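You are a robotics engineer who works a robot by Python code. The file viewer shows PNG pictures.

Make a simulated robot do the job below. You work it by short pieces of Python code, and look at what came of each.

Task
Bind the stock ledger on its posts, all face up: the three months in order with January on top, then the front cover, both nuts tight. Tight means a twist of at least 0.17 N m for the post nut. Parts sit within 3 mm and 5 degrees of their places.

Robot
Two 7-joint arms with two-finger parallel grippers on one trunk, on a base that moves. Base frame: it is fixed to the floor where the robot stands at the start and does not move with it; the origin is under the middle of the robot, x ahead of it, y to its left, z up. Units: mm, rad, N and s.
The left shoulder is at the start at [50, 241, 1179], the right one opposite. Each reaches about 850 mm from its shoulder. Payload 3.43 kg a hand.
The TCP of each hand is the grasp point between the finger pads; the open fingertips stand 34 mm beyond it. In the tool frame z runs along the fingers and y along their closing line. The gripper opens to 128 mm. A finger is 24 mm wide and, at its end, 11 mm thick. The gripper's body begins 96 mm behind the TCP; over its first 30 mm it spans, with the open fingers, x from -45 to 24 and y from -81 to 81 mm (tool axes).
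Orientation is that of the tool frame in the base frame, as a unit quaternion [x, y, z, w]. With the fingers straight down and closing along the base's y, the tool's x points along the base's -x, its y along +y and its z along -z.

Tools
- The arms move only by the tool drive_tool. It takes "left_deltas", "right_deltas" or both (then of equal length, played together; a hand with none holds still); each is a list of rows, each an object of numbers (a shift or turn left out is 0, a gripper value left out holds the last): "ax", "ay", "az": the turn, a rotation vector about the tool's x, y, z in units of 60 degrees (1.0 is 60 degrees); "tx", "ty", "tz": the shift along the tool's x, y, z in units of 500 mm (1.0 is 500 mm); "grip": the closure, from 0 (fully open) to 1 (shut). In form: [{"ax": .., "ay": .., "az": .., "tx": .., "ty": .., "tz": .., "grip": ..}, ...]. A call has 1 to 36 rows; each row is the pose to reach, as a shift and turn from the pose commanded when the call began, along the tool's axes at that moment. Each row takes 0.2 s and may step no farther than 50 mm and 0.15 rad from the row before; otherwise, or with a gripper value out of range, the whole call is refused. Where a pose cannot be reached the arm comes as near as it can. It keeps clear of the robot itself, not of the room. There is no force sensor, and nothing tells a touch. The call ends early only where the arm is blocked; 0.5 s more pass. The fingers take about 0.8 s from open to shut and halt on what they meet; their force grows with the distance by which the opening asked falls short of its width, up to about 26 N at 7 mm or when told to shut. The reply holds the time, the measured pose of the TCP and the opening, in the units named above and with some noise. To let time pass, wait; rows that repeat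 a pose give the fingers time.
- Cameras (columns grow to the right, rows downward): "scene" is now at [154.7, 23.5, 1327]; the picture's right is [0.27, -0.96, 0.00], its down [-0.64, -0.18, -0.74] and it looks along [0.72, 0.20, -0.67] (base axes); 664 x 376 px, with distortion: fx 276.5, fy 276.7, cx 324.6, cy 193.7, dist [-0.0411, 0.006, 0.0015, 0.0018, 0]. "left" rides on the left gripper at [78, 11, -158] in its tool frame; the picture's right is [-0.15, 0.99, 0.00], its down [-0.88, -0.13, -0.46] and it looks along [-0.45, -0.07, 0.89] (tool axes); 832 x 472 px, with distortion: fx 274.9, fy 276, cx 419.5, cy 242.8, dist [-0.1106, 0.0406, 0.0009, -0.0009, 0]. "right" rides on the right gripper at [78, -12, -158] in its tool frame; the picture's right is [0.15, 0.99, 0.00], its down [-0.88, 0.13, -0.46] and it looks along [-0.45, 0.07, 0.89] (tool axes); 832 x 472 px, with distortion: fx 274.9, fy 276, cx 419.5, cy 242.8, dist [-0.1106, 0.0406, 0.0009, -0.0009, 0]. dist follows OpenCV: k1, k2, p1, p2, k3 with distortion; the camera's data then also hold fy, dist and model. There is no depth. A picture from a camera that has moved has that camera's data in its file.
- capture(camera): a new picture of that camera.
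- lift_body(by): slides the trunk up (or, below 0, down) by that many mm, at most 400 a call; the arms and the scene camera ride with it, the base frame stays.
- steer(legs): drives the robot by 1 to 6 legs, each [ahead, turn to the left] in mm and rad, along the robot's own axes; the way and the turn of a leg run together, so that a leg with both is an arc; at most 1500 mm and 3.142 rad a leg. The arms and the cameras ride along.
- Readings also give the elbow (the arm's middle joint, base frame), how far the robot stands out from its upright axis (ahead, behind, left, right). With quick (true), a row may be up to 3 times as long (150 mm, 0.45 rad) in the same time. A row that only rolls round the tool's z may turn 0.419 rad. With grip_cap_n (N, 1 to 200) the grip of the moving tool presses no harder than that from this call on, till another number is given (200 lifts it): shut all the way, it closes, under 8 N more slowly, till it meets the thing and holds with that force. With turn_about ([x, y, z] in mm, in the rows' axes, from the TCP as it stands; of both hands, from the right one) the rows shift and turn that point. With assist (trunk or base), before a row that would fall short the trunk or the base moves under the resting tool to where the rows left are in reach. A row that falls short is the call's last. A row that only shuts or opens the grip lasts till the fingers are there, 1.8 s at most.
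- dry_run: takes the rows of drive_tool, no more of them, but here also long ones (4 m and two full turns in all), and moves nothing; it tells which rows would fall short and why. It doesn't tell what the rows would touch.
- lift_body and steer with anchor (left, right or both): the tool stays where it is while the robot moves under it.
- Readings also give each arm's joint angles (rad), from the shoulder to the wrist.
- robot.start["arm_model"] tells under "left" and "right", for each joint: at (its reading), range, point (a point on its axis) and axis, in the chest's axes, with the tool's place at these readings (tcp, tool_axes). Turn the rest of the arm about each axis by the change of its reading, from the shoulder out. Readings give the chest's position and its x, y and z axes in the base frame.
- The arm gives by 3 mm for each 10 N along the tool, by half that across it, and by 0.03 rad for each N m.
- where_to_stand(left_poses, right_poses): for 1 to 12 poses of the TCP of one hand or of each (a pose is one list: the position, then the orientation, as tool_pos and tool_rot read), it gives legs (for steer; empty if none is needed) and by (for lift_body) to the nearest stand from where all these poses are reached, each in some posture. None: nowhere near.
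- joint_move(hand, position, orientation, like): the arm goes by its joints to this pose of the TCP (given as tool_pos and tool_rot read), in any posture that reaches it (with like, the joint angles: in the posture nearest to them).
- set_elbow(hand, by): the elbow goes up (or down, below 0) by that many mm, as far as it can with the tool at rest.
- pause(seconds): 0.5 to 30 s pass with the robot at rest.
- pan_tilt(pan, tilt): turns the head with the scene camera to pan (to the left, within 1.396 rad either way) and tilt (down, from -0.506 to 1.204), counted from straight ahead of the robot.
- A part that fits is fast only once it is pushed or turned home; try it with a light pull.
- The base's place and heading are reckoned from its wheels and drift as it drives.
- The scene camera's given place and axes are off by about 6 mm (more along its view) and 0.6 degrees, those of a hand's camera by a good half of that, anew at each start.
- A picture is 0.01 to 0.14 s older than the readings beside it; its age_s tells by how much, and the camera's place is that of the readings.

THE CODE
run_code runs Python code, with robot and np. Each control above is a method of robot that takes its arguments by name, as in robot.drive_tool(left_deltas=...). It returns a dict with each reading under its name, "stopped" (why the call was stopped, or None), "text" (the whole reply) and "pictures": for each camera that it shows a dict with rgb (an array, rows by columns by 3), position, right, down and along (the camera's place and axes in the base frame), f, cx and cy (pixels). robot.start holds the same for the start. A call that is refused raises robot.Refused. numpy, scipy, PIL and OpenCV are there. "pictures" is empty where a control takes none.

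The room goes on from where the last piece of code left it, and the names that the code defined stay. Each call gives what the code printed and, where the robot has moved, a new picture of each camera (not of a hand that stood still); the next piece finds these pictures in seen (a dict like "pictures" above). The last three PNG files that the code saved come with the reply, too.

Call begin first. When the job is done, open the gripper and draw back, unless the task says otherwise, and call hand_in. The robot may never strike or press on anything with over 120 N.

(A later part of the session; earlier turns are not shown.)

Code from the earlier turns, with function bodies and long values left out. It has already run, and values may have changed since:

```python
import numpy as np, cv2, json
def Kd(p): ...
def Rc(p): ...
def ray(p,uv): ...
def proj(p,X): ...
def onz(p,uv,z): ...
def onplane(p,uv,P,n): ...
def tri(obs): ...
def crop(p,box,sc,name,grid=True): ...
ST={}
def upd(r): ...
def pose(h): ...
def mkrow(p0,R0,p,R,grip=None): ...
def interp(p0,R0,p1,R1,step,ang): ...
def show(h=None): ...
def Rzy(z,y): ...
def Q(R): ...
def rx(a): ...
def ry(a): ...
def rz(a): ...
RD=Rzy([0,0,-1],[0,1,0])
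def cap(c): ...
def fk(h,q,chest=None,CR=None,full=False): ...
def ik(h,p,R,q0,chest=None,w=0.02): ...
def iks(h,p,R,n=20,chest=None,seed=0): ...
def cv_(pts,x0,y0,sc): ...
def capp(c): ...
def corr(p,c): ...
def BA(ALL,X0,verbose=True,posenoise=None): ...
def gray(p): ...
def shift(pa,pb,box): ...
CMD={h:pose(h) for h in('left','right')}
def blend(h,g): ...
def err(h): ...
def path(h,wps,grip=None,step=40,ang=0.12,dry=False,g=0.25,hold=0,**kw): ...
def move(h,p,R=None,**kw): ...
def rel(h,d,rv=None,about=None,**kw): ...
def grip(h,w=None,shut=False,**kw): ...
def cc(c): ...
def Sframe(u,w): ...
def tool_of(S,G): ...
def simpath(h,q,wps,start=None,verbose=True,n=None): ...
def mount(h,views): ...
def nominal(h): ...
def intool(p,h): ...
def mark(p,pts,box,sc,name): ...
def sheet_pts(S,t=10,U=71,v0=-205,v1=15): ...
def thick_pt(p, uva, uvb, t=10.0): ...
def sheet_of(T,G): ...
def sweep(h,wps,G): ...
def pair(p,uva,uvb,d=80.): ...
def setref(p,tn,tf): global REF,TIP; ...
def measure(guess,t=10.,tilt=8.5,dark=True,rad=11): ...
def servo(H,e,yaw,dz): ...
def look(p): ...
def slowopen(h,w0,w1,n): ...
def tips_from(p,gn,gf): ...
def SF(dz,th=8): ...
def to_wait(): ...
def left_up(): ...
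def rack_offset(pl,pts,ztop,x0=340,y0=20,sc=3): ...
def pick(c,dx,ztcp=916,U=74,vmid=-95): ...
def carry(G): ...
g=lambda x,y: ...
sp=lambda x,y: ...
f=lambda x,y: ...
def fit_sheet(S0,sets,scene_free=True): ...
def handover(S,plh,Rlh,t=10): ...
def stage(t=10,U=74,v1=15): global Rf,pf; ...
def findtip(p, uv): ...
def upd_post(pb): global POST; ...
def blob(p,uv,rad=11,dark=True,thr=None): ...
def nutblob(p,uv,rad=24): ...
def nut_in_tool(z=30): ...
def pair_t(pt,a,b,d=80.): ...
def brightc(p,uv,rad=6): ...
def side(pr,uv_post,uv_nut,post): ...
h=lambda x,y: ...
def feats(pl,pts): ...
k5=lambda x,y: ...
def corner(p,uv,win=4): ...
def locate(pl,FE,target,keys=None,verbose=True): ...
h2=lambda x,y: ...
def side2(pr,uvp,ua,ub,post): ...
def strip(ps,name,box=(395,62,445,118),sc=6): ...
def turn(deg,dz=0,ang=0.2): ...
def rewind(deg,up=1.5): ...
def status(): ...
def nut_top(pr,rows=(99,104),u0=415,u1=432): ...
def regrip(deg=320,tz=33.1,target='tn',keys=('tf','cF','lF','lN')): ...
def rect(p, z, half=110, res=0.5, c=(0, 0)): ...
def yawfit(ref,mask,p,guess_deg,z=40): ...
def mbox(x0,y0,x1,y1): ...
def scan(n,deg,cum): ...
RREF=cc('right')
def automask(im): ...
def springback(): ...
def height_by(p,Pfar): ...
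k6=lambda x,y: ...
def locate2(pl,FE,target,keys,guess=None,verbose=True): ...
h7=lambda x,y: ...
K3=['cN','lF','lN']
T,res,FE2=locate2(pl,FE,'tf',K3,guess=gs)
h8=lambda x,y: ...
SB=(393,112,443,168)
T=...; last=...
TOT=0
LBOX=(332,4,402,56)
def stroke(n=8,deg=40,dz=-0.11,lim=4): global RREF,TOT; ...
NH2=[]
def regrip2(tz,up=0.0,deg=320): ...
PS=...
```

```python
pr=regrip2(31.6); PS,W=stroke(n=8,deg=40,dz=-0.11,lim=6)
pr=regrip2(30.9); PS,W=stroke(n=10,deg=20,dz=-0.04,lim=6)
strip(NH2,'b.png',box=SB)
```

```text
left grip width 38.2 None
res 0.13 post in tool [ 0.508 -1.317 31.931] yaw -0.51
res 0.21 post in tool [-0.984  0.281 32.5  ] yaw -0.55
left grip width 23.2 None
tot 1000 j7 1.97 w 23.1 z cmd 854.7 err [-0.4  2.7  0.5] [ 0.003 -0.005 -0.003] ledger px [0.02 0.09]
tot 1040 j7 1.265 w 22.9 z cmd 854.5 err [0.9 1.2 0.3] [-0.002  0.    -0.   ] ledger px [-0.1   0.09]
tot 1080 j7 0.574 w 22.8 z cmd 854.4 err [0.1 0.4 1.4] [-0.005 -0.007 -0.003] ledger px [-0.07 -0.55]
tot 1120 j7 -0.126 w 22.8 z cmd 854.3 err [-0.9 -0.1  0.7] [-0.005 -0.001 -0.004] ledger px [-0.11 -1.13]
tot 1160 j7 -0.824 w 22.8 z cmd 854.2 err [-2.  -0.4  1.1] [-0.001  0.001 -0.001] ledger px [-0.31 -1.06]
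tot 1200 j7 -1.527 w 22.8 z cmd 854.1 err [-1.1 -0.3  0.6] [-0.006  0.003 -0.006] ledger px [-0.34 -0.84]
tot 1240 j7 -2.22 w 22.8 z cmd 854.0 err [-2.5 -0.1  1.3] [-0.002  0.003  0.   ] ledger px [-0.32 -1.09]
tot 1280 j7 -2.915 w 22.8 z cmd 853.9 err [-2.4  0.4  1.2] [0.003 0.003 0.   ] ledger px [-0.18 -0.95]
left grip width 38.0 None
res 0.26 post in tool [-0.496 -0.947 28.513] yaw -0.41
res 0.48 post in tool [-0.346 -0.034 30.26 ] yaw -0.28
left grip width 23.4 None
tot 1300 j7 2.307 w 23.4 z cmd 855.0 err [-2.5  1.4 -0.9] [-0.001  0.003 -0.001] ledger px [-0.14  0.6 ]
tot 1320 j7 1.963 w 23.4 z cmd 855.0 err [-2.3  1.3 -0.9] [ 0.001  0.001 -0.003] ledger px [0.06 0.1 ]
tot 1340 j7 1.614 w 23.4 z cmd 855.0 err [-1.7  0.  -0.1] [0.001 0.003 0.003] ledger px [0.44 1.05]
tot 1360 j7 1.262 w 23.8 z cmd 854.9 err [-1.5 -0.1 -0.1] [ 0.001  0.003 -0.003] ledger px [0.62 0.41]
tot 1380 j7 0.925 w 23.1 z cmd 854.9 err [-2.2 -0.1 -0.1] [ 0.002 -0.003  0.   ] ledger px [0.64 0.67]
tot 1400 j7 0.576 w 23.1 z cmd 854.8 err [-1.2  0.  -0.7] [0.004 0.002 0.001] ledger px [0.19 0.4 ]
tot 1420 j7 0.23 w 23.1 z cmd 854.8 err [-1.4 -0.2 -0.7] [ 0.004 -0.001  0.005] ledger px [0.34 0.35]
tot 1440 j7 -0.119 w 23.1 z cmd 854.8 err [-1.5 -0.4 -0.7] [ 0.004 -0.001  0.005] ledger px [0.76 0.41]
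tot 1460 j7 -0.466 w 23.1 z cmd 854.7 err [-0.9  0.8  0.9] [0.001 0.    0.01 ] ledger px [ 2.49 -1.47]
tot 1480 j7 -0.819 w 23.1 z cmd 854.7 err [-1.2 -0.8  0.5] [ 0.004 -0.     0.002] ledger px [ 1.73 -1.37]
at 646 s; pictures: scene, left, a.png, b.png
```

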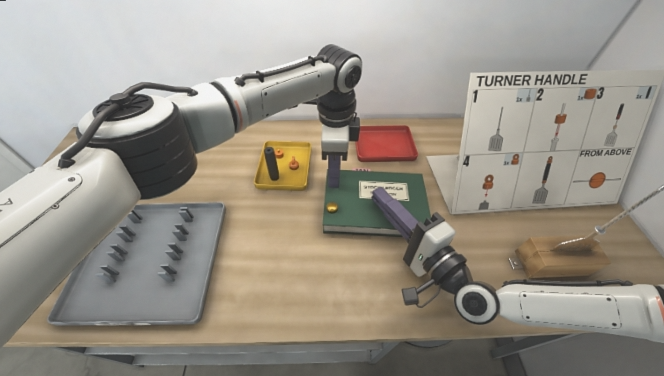

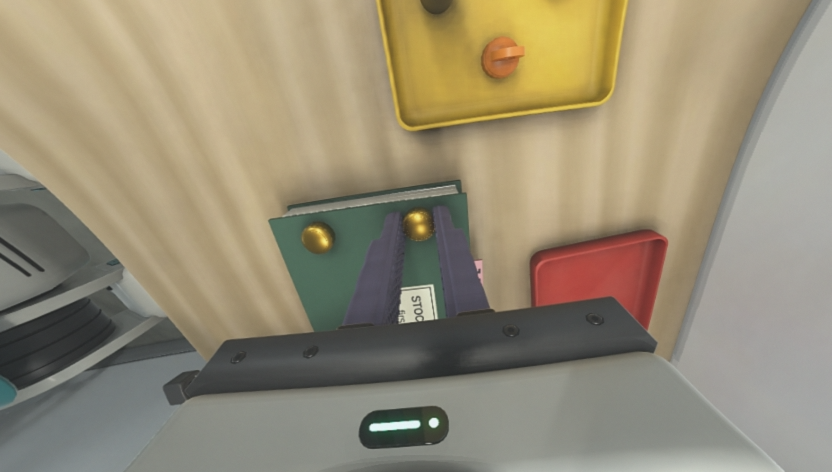

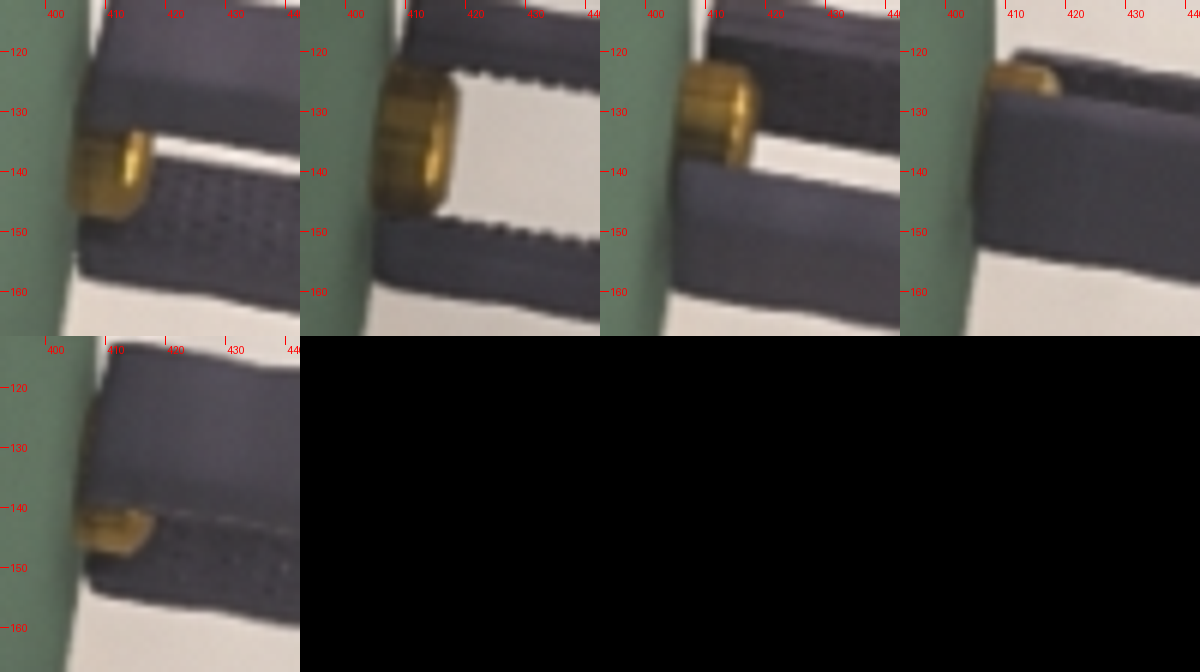

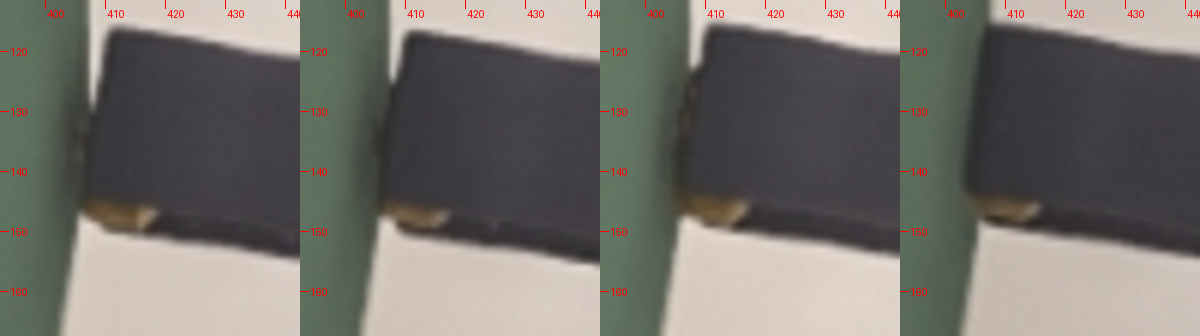

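```python
rel('left',[0,0,-2]); robot.pause(seconds=0.5); print(shift(RREF,cc('right'),LBOX))
PS,W=stroke(n=10,deg=10,dz=-0.02,lim=6)
```

```text
[ 0.839 -0.095]
tot 1490 j7 -1.0 w 23.1 z cmd 852.7 err [-0.5  0.7  1.6] [ 0.001 -0.     0.005] ledger px [-0.13 -0.16]
tot 1500 j7 -1.178 w 23.1 z cmd 852.6 err [-0.4  0.7  1.6] [0.003 0.004 0.007] ledger px [-0.46  0.3 ]
tot 1510 j7 -1.347 w 23.5 z cmd 852.6 err [-0.5  0.9  1.6] [-0.     0.001  0.007] ledger px [-0.25 -0.26]
tot 1520 j7 -1.52 w 23.9 z cmd 852.6 err [-0.5  1.7  0.8] [-0.001 -0.003  0.005] ledger px [-0.23 -0.04]
tot 1530 j7 -1.705 w 23.8 z cmd 852.6 err [-0.8  1.3  0.6] [ 0.    -0.001 -0.   ] ledger px [-0.29 -0.13]
tot 1540 j7 -1.874 w 23.3 z cmd 852.6 err [-1.5 -0.5  0.6] [ 0.    -0.001  0.003] ledger px [-0.31  0.08]
tot 1550 j7 -2.051 w 23.3 z cmd 852.5 err [-1.5 -0.3  0.6] [-0.     0.001  0.007] ledger px [-0.36  0.11]
tot 1560 j7 -2.239 w 23.4 z cmd 852.5 err [-1.1 -0.3  0.6] [0.001 0.009 0.006] ledger px [-0.44  0.17]
tot 1570 j7 -2.402 w 23.7 z cmd 852.5 err [-1.4 -0.2  0.5] [0.    0.001 0.007] ledger px [-0.23 -0.13]
tot 1580 j7 -2.58 w 23.8 z cmd 852.5 err [0.1 0.8 1.1] [0.    0.001 0.001] ledger px [-0.16 -0.1 ]
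at 660 s; pictures: scene, left, a.png
```

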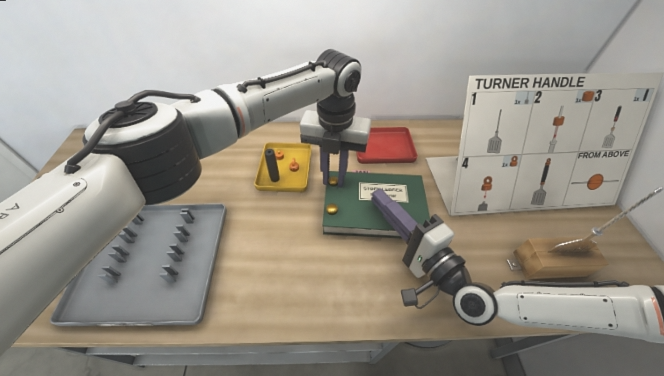

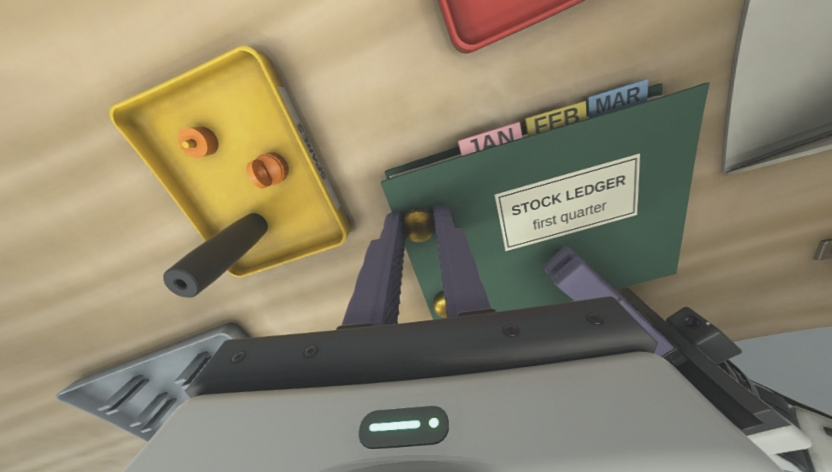

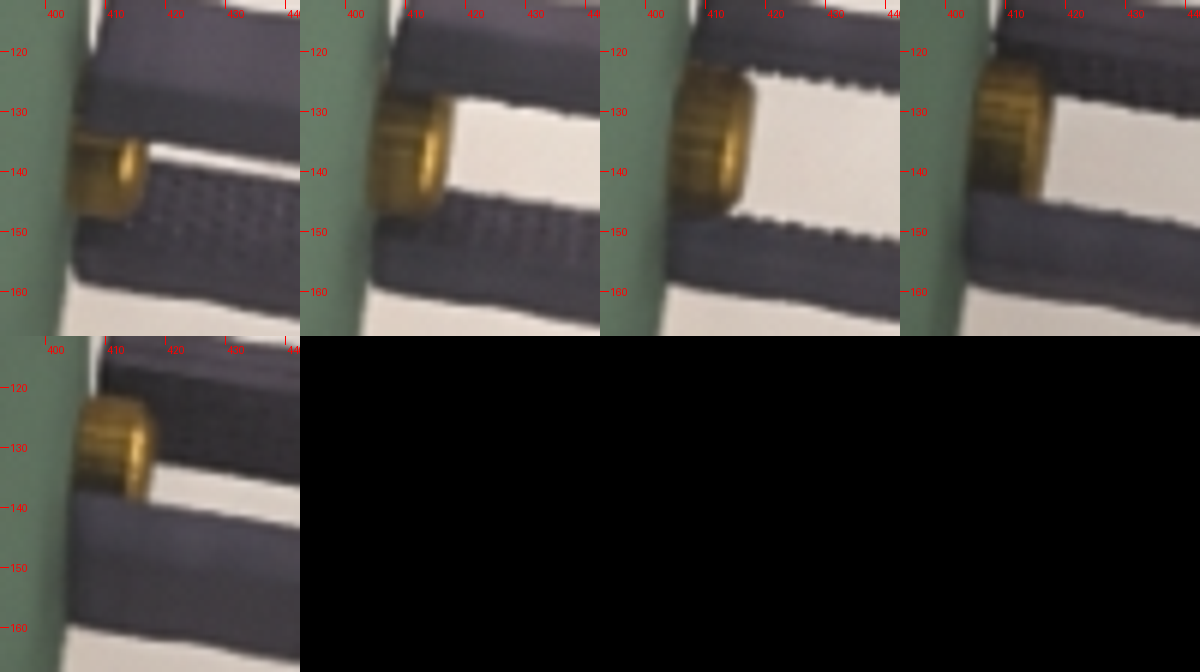

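```python
pr=regrip2(30.6,up=1.0,deg=300)
rel('left',[0,0,-0.7]); RREF=cc('right')
for i in range(14):
    turn(6); e=err('left'); print(6*(i+1),'w',ST['left_grip_width'],'j7',ST['left_joint angles'][6],'yaw err',e[1][2].round(3),shift(RREF,cc('right'),LBOX).round(1))
springback()
for d in (9,9,9,9):
    grip('left',shut=True); robot.pause(seconds=0.5); turn(d); springback()
```

```text
left grip width 38.1 None
res 0.18 post in tool [-1.24  -1.086 30.227] yaw -1.17
res 0.08 post in tool [-1.317 -1.216 30.068] yaw -1.14
left grip width 23.7 None
6 w 23.9 j7 2.55 yaw err 0.008 [0.  0.1]
12 w 24.1 j7 2.438 yaw err -0.001 [0.1 0.2]
18 w 23.9 j7 2.334 yaw err 0.004 [0.1 0.3]
24 w 23.2 j7 2.231 yaw err 0.001 [-0.   0.3]
30 w 23.2 j7 2.14 yaw err 0.012 [-0.1  0.3]
36 w 23.2 j7 2.025 yaw err 0.006 [0.  0.1]
42 w 24.1 j7 1.913 yaw err 0.004 [0. 0.]
48 w 24.0 j7 1.813 yaw err 0.003 [-0.1  0.1]
54 w 23.9 j7 1.707 yaw err 0.004 [0.  0.3]
60 w 23.6 j7 1.6 yaw err 0.003 [ 0.  -0.2]
66 w 23.0 j7 1.485 yaw err 0.006 [ 0.2 -0.2]
72 w 23.3 j7 1.395 yaw err 0.009 [ 0.2 -0.2]
78 w 23.8 j7 1.297 yaw err 0.01 [ 0.2 -0.5]
84 w 24.3 j7 1.176 yaw err 0.006 [ 0.1 -0.2]
left grip width 32.0 None
w 24.3 spring-back rad 0.0 => N m 0.0 rms 0.07 j7 1.176 1.176
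left grip width 23.8 None
left grip width 31.8 None
w 23.7 spring-back rad 0.0024 => N m 0.08 rms 0.13 j7 1.028 1.014
left grip width 24.0 None
left grip width 31.8 None
w 23.1 spring-back rad 0.0001 => N m 0.0 rms 0.07 j7 0.862 0.86
left grip width 23.0 None
left grip width 32.4 None
w 23.4 spring-back rad 0.0092 => N m 0.31 rms 0.11 j7 0.724 0.712
left grip width 23.7 None
left grip width 31.9 None
w 23.9 spring-back rad 0.0047 => N m 0.16 rms 0.11 j7 0.567 0.55
at 702 s; pictures: scene, left, a.png
```

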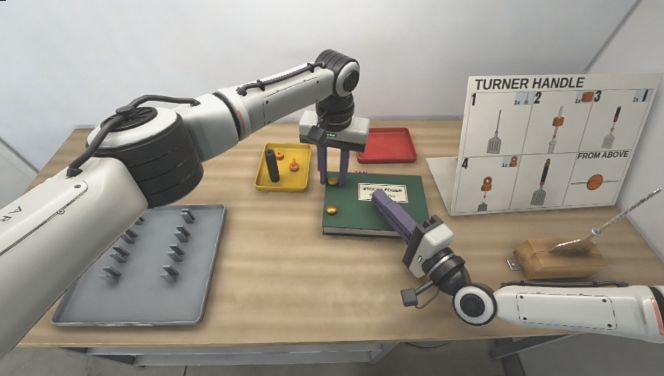

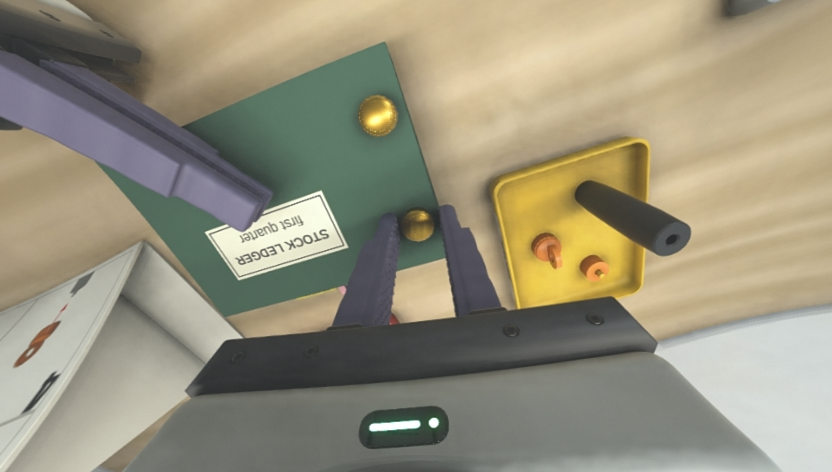

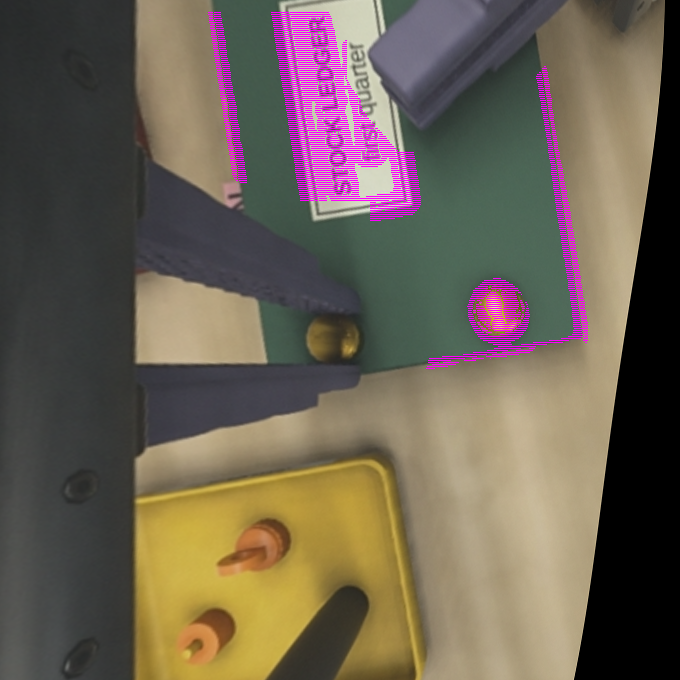

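```python
def camscan(n=18,d=6):
    grip('left',shut=True); robot.pause(seconds=0.5); Ws=[];Es=[]
    for i in range(n):
        turn(d); Ws.append(ST['left_grip_width']); Es.append(float(err('left')[1][2].round(3)))
    print(Ws); print(Es); return Ws
Ws=camscan()
# stop on the rising flank (peak twist), then let go
for i in range(10):
    w0=ST['left_grip_width']; turn(4); w1=ST['left_grip_width']
    if w0<23.35 and w1>w0+0.1: break
springback()
grip('left',42); pF=CMD['left'][0].copy(); rel('left',[0,0,45],step=15)
p,R=CMD['left']; print('yaw',np.degrees(np.arctan2(-R[1,0],-R[0,0])),ST['left_joint angles'])
move('left',p,rz(100)@R,g=0,ang=0.25)
move('left',[pF[0]-79.8,pF[1]+4,p[2]],rz(85)@RD,g=0); robot.pause(seconds=0.5); show('left')
pl=cc('left'); T,res,FE3=locate2(pl,FE2,'tn',['cF','lF','lN']); mark(pl,list(FE3.values()),(260,110,520,280),4.5,'b.png')
```

```text
left grip width 24.2 None
[24.2, 23.7, 23.2, 23.3, 23.5, 23.9, 23.8, 23.5, 23.1, 23.1, 23.3, 24.0, 24.0, 23.7, 23.5, 23.0, 23.2, 23.9]
[0.006, -0.003, 0.005, 0.016, 0.01, 0.006, 0.004, -0.003, 0.0, 0.007, 0.008, 0.002, 0.006, 0.004, 0.002, 0.008, 0.009, 0.006]
left grip width 32.0 None
w 23.3 spring-back rad 0.0073 => N m 0.24 rms 0.47 j7 -1.803 -1.815
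left grip width 42.1 None
yaw -149.0138021894749 [1.447, -0.112, -1.503, 0.698, 1.428, -1.527, -1.787]
left [753.  -13.4 898.9] z [-0.001  0.001 -1.   ] y [-0.996  0.086  0.001] w 42.1 q [1.311, 0.094, -1.36, 1.272, 1.271, -1.669, 2.623] el [611.6, 250.7, 1110.6]
clock 740.5 stopped None chest [259.5, -0.5, 1186.6] base [260.5, -3.6, -0.002]
res 1.85 post in tool [ 3.38   1.406 68.649] yaw 0.28
at 741 s; pictures: scene, left, a.png, b.png
```

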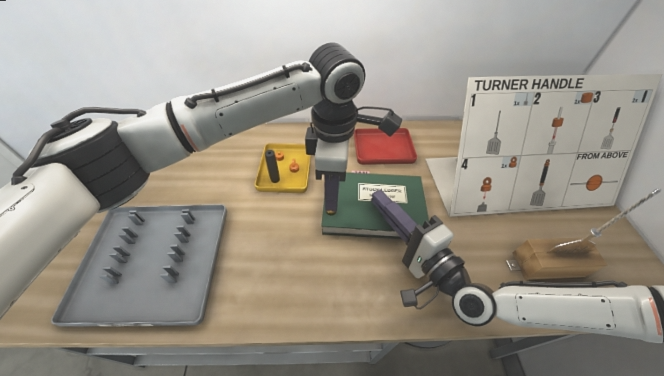

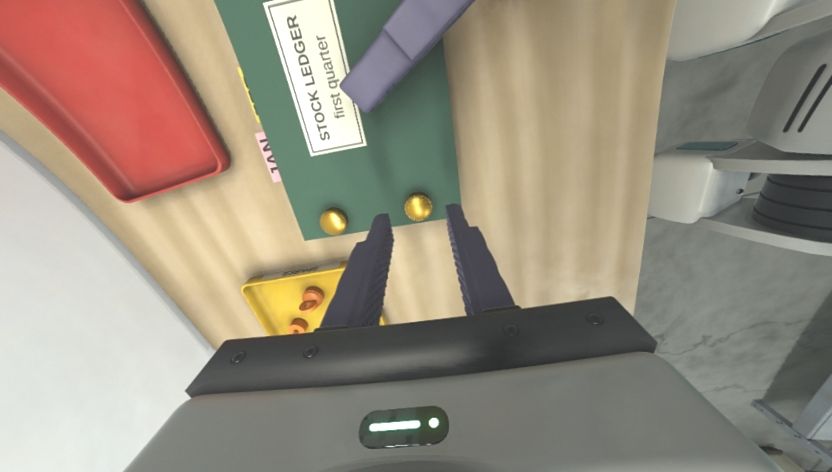

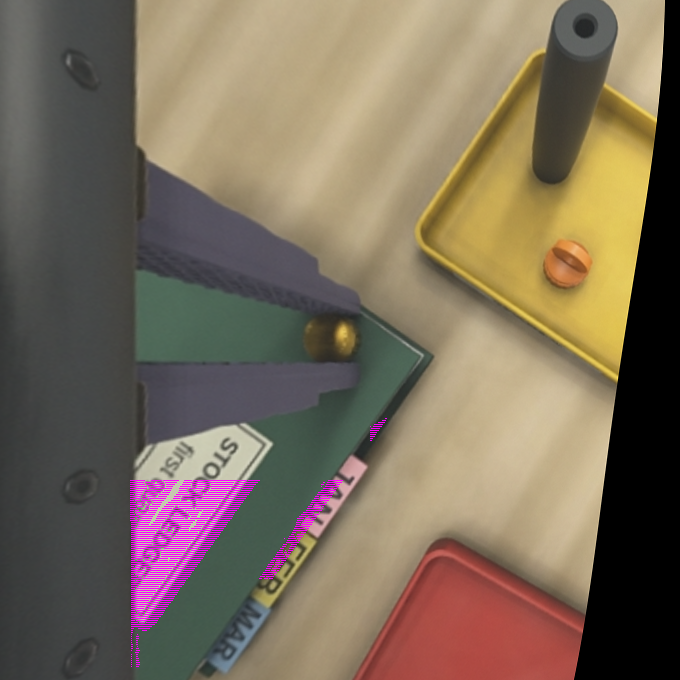

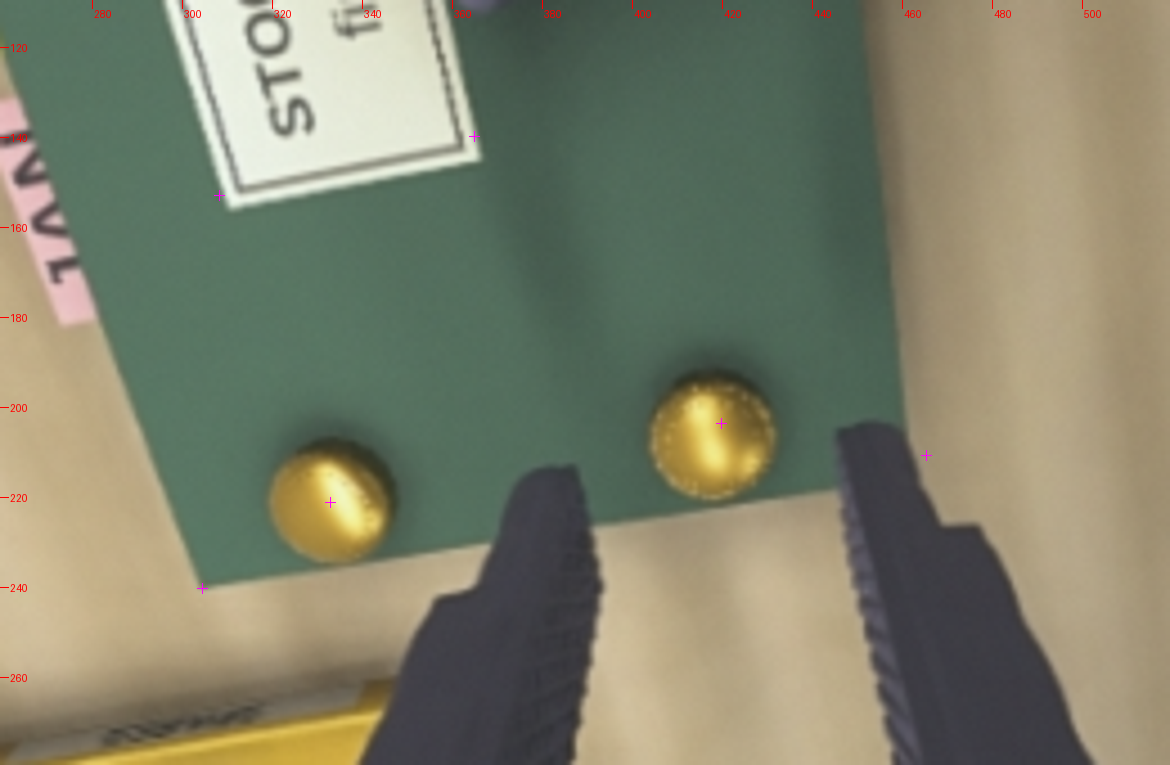

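```python
k7=lambda x,y:(260+x/4.5-.5,110+y/4.5-.5); KN=['cF','lF','lN']
T,res,FE3=locate2(pl,FE2,'tn',KN,guess=dict(cF=k7(203,589),lF=k7(229,209),lN=k7(481,160)))
if res<0.8:
    pc,R=CMD['left']; move('left',pc+R@[T[0]+0.5,T[1],T[2]-37],R,g=0,step=10); robot.pause(seconds=0.5)
    for it in range(3):
        pl=cc('left'); T,res,_=locate2(pl,FE3,'tn',KN)
        d=np.array([T[0]+0.5,T[1]+0.1,np.clip(T[2]-30.8,-2,5)])
        if res>0.8 or np.abs(d).max()<0.7: break
        pc,R=CMD['left']; move('left',pc+R@(d*0.9),R,g=0); robot.pause(seconds=0.5)
pl=cc('left'); crop(pl,(360,170,480,270),8,'a.png'); crop(cc('right'),(385,50,465,160),8,'b.png')
```

```text
res 0.18 post in tool [-2.12  -1.035 74.198] yaw -1.21
res 0.09 post in tool [-1.115  0.111 37.154] yaw 0.07
res 0.06 post in tool [-1.25  -0.073 33.595] yaw 0.15
res 0.23 post in tool [ 0.784  0.022 29.271] yaw 0.04
at 746 s; pictures: scene, left, a.png, b.png
```

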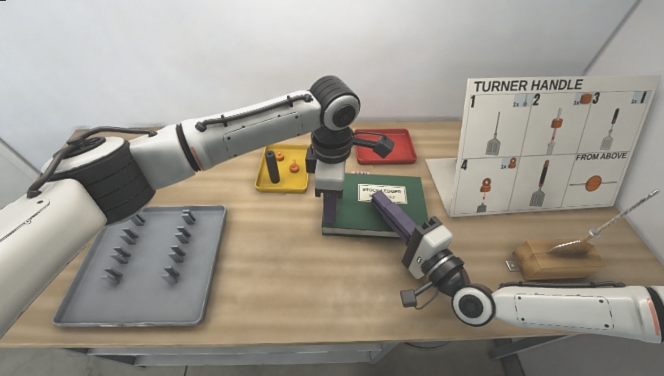

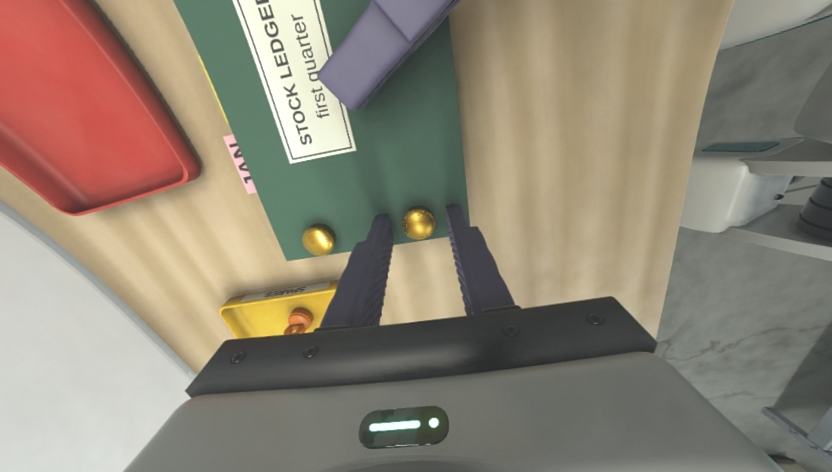

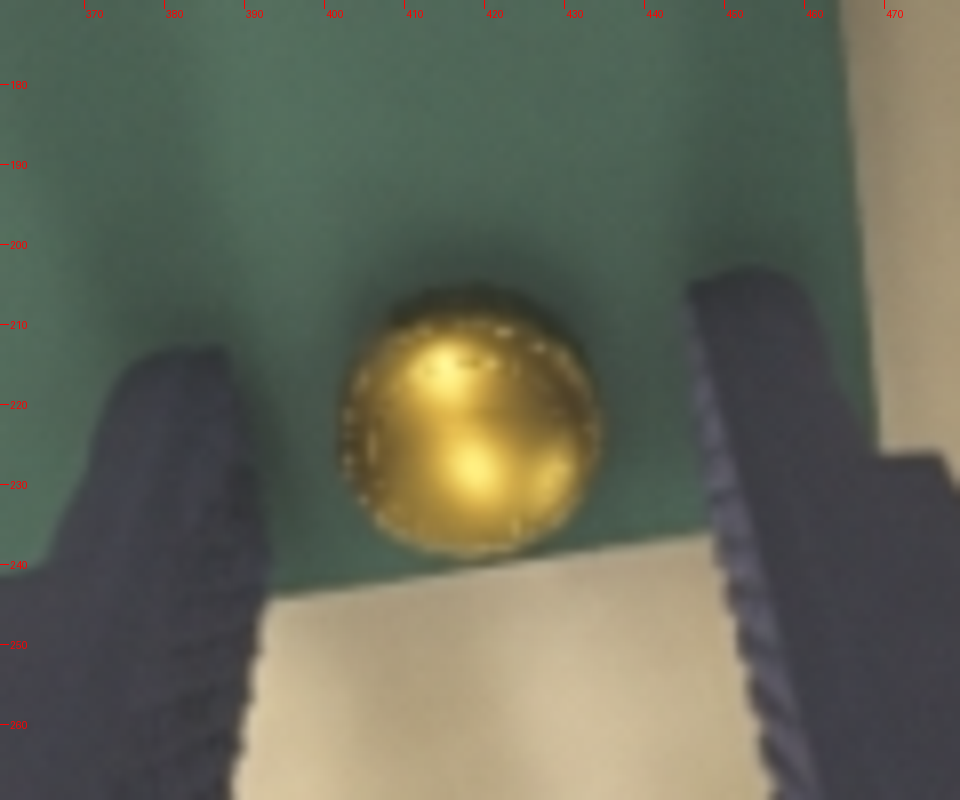

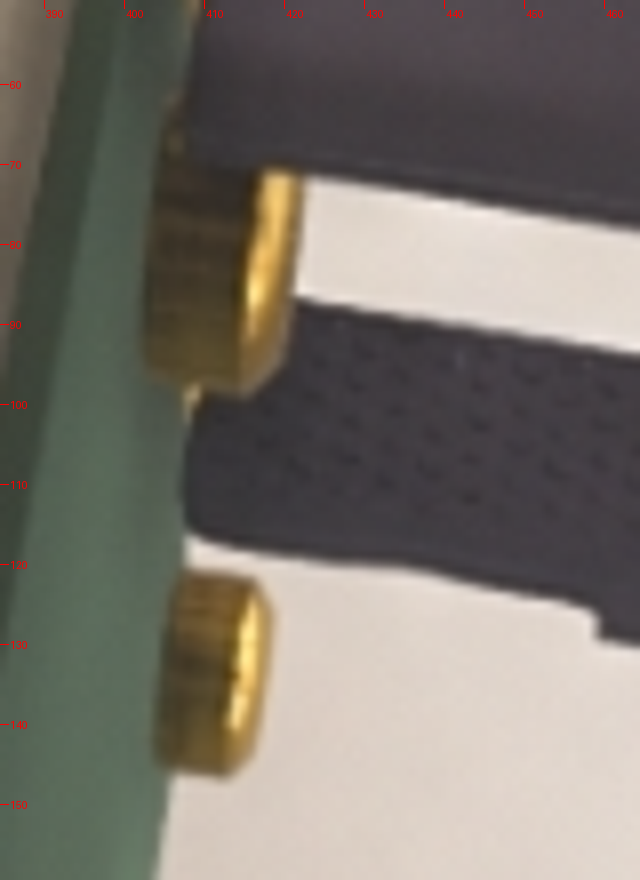

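```python
rel('left',[0,0,-0.6]); Ws=camscan(n=13)
for i in range(10):
    w0=ST['left_grip_width']; turn(4); w1=ST['left_grip_width']
    if w0<23.35 and w1>w0+0.1: break
springback()
grip('left',45); rel('left',[0,0,90],step=15)
rel('right',[0,0,30],step=10); rel('right',[-50,-30,10],step=15); show()
```

```text
left grip width 23.5 None
[23.5, 23.5, 23.7, 23.9, 23.9, 23.5, 22.9, 22.9, 22.9, 23.0, 23.0, 23.8, 24.1]
[0.011, 0.013, 0.003, 0.008, -0.001, -0.001, 0.005, 0.01, 0.008, 0.008, 0.008, 0.004, 0.006]
left grip width 32.1 None
w 23.3 spring-back rad 0.0734 => N m 2.45 rms 0.78 j7 0.841 0.846
left grip width 45.2 None
left [754.6 -12.1 945.3] z [-0.004 -0.001 -1.   ] y [ 0.289  0.957 -0.003] w 45.2 q [1.463, 0.113, -1.436, 1.281, 1.438, -1.656, 0.864] el [619.5, 253.2, 1160.2]
right [ 695.4 -155.   889.4] z [ 0.863  0.502 -0.054] y [0.047 0.027 0.999] w 5.4 q [0.806, 1.093, -1.85, 2.079, 1.801, 0.897, 0.7] el [419.9, -507.9, 1074.6]
clock 774.4 stopped None chest [258.4, 0.2, 1190.5] base [260.5, -3.6, -0.002]
at 774 s; pictures: scene, right, left, a.png
```

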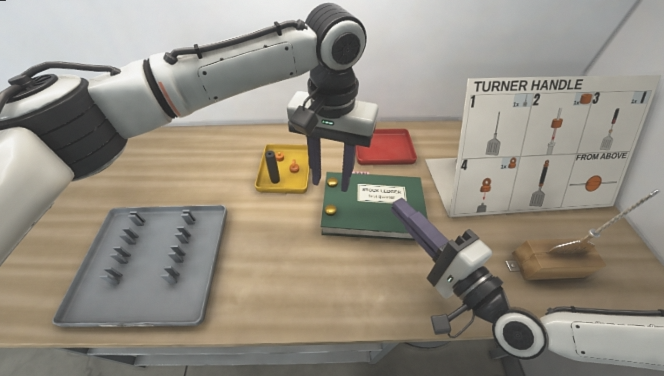

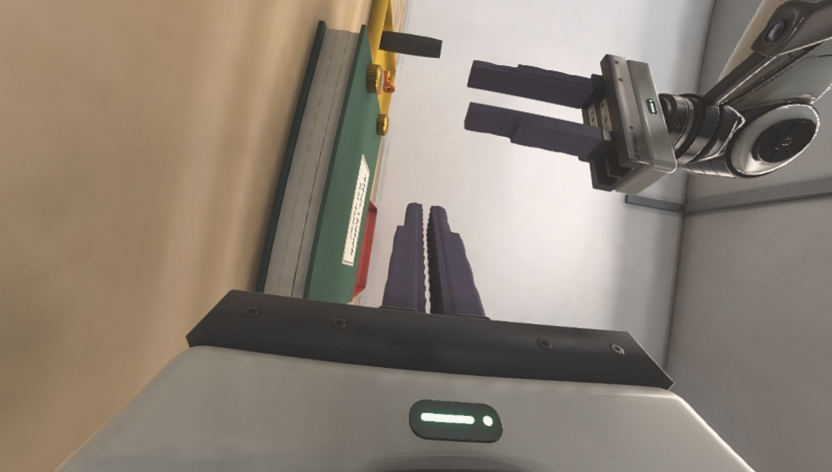

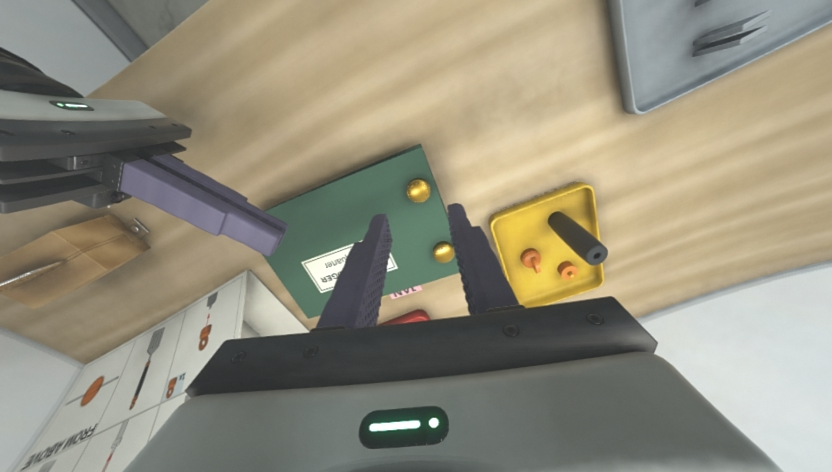

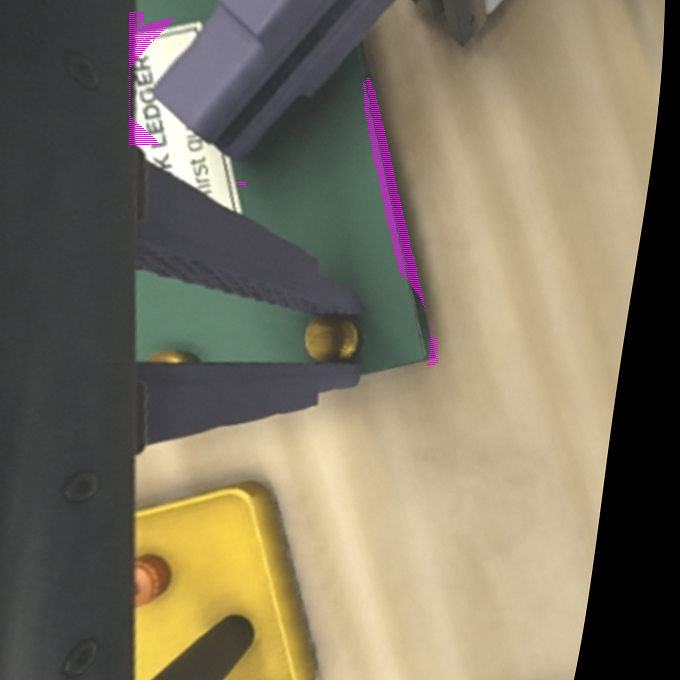

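```python
p,R=CMD['left']; move('left',[p[0],p[1],900],rz(88)@RD,g=0); robot.pause(seconds=0.5); show('left')
pl=cc('left'); mark(pl,list(FE3.values()),(260,110,520,280),4.5,'b.png')
```

```text
left [756.  -12.5 899.2] z [ 0.  0. -1.] y [-0.999  0.034  0.   ] w 45.2 q [1.354, 0.106, -1.426, 1.269, 1.328, -1.621, 2.683] el [613.2, 255.3, 1128.2]
clock 778.0 stopped None chest [258.9, 0.4, 1188.3] base [260.5, -3.6, -0.002]
at 779 s; pictures: scene, left, b.png
```

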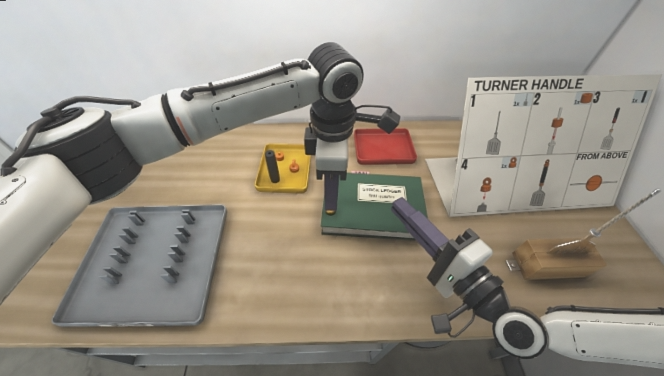

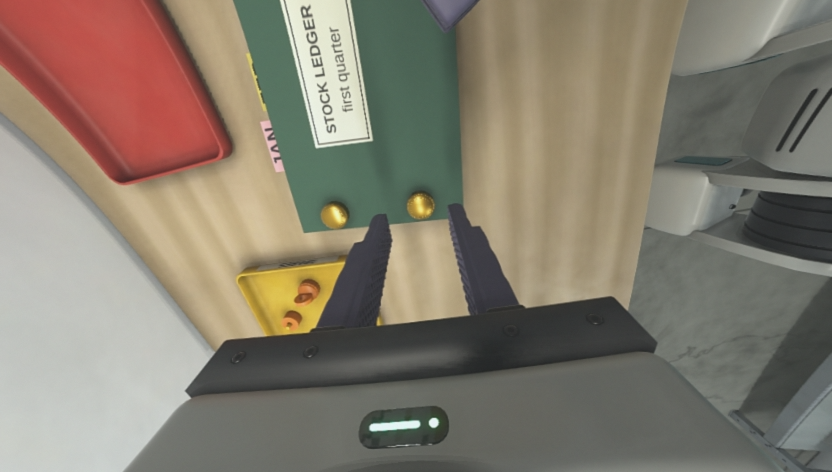

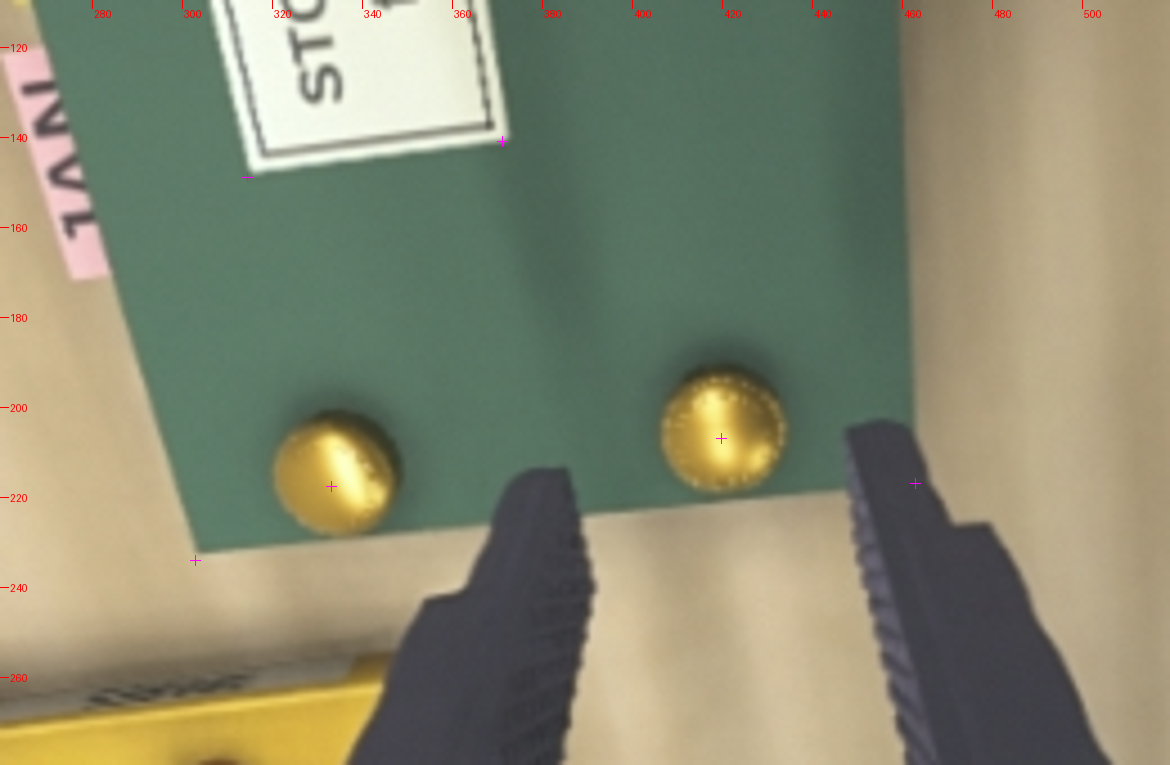

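```python
T,res,FE3=locate2(pl,FE3,'tn',KN,guess=dict(cF=k7(200,553),lF=k7(252,173),lN=k7(508,138)))
if res<0.8:
    pc,R=CMD['left']; move('left',pc+R@[T[0]+0.5,T[1],T[2]-37],R,g=0,step=10); robot.pause(seconds=0.5)
    for it in range(4):
        pl=cc('left'); T,res,_=locate2(pl,FE3,'tn',KN)
        d=np.array([T[0]+0.5,T[1]+0.1,np.clip(T[2]-30.6,-2,5)])
        if res>0.8 or np.abs(d).max()<0.8: break
        pc,R=CMD['left']; move('left',pc+R@(d*0.75),R,g=0); robot.pause(seconds=0.5)
    if res<0.8 and abs(T[2]-30.6)<2:
        for k in range(9):
            grip('left',shut=True); robot.pause(seconds=0.5); turn(8); springback()
```

```text
res 0.25 post in tool [-1.235  0.825 75.84 ] yaw -0.24
res 0.29 post in tool [ 0.751 -1.108 36.715] yaw -0.19
res 0.29 post in tool [-0.322  0.073 32.266] yaw -0.08
res 0.27 post in tool [-1.396  0.023 31.623] yaw -0.07
res 0.24 post in tool [-0.421  0.894 31.997] yaw -0.12
left grip width 23.2 None
left grip width 31.9 None
w 24.2 spring-back rad 0.0091 => N m 0.3 rms 0.06 j7 2.532 2.522
left grip width 23.6 None
left grip width 32.0 None
w 23.6 spring-back rad 0.0 => N m 0.0 rms 0.03 j7 2.391 2.389
left grip width 23.8 None
left grip width 32.3 None
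w 23.6 spring-back rad -0.0001 => N m -0.0 rms 0.07 j7 2.248 2.248
left grip width 23.2 None
left grip width 32.0 None
w 23.3 spring-back rad 0.0089 => N m 0.3 rms 0.09 j7 2.119 2.107
left grip width 23.0 None
left grip width 32.0 None
w 23.4 spring-back rad 0.0096 => N m 0.32 rms 0.07 j7 1.981 1.97
left grip width 23.0 None
left grip width 31.9 None
w 23.6 spring-back rad 0.0091 => N m 0.3 rms 0.06 j7 1.838 1.827
left grip width 23.8 None
left grip width 32.0 None
w 23.9 spring-back rad 0.0012 => N m 0.04 rms 0.07 j7 1.691 1.695
left grip width 24.0 None
left grip width 31.6 None
w 23.8 spring-back rad 0.0 => N m 0.0 rms 0.03 j7 1.555 1.555
left grip width 23.7 None
left grip width 32.1 None
w 23.3 spring-back rad 0.0091 => N m 0.3 rms 0.15 j7 1.424 1.414
at 821 s; pictures: scene, left, a.png
```

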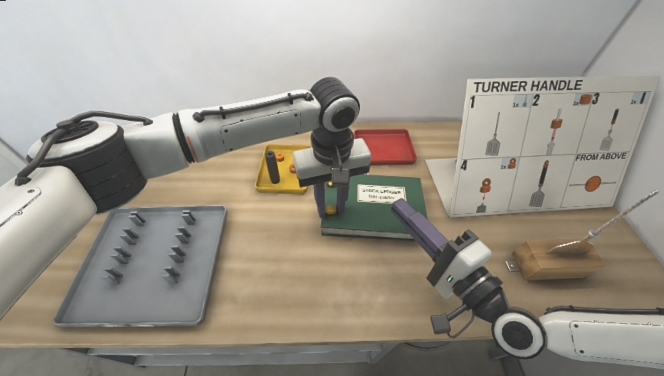

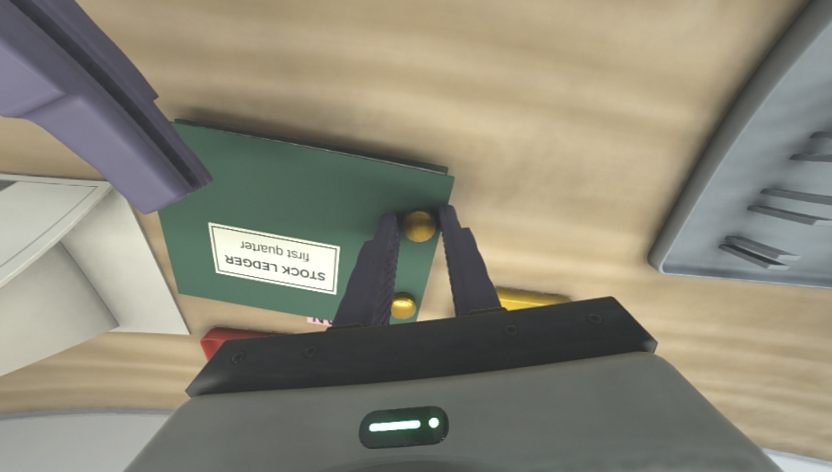

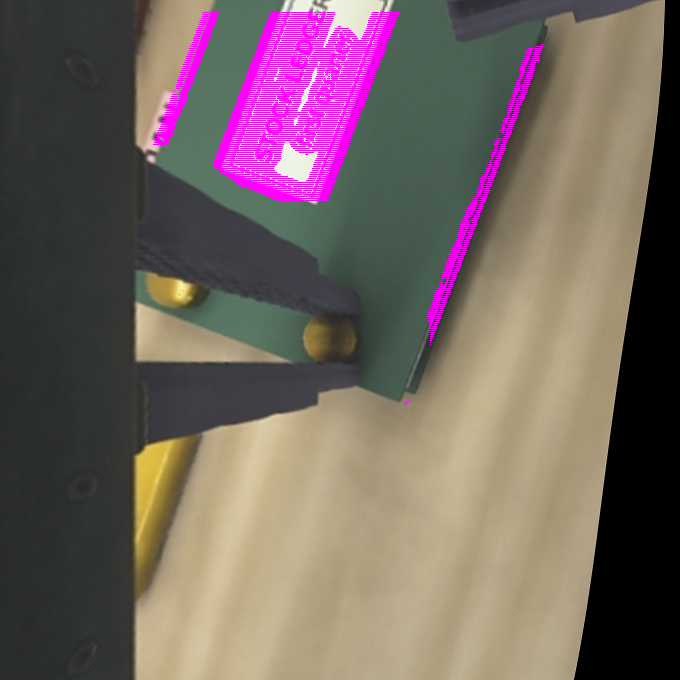

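```python
grip('left',60); rel('left',[0,0,90],step=20)
path('left',[([690,120,1000],None),([600,300,1060],RD)],grip=0.0); show('left')
Ra=rz(38)@ry(5)@Rzy([1,0,0],[0,0,1])
path('right',[([640,-235,885],Ra),([635,-245,862],Ra)],step=20); robot.pause(seconds=0.5); qa=cc('right')
Rb=rz(-5)@ry(20)@Rzy([1,0,0],[0,0,1])
r=path('right',[([650,-225,890],Ra),([668,-230,880],Rb)],dry=True)
if 'every row' in r['text']: path('right',[([650,-225,890],Ra),([668,-230,880],Rb)],step=20)
robot.pause(seconds=0.5); qb=cc('right'); show('right')
print(proj(qa,[695,-222,800]),proj(qb,[695,-222,800]))
for q,nm in((qa,'a'),(qb,'b')):
    u,v=proj(q,[697,-222,800])[0].astype(int); crop(q,(u-60,v-55,u+60,v+55),8,nm+'.png'); print(u-60,v-55)
```

```text
left grip width 60.0 None
left [ 597.2  302.  1061.3] z [-0.006  0.    -1.   ] y [ 0.002  1.    -0.   ] w 127.4 q [1.604, 1.25, -1.206, 2.194, 1.822, -1.883, 0.986] el [426.5, 531.1, 1197.7]
clock 825.5 stopped None chest [258.7, 0.7, 1189.9] base [260.5, -3.6, -0.002]
every row is in reach
right [ 668.3 -230.8  879.2] z [ 0.936 -0.078 -0.343] y [ 0.342 -0.028  0.939] w 5.4 q [0.75, 1.025, -1.791, 2.361, 2.503, 1.517, 0.265] el [422.2, -496.1, 1058.5]
clock 830.0 stopped None chest [258.4, 0.8, 1189.9] base [260.5, -3.6, -0.002]
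[[357.622 216.004]] [[343.764 186.708]]
298 161
285 130
at 830 s; pictures: scene, right, left, a.png, b.png
```

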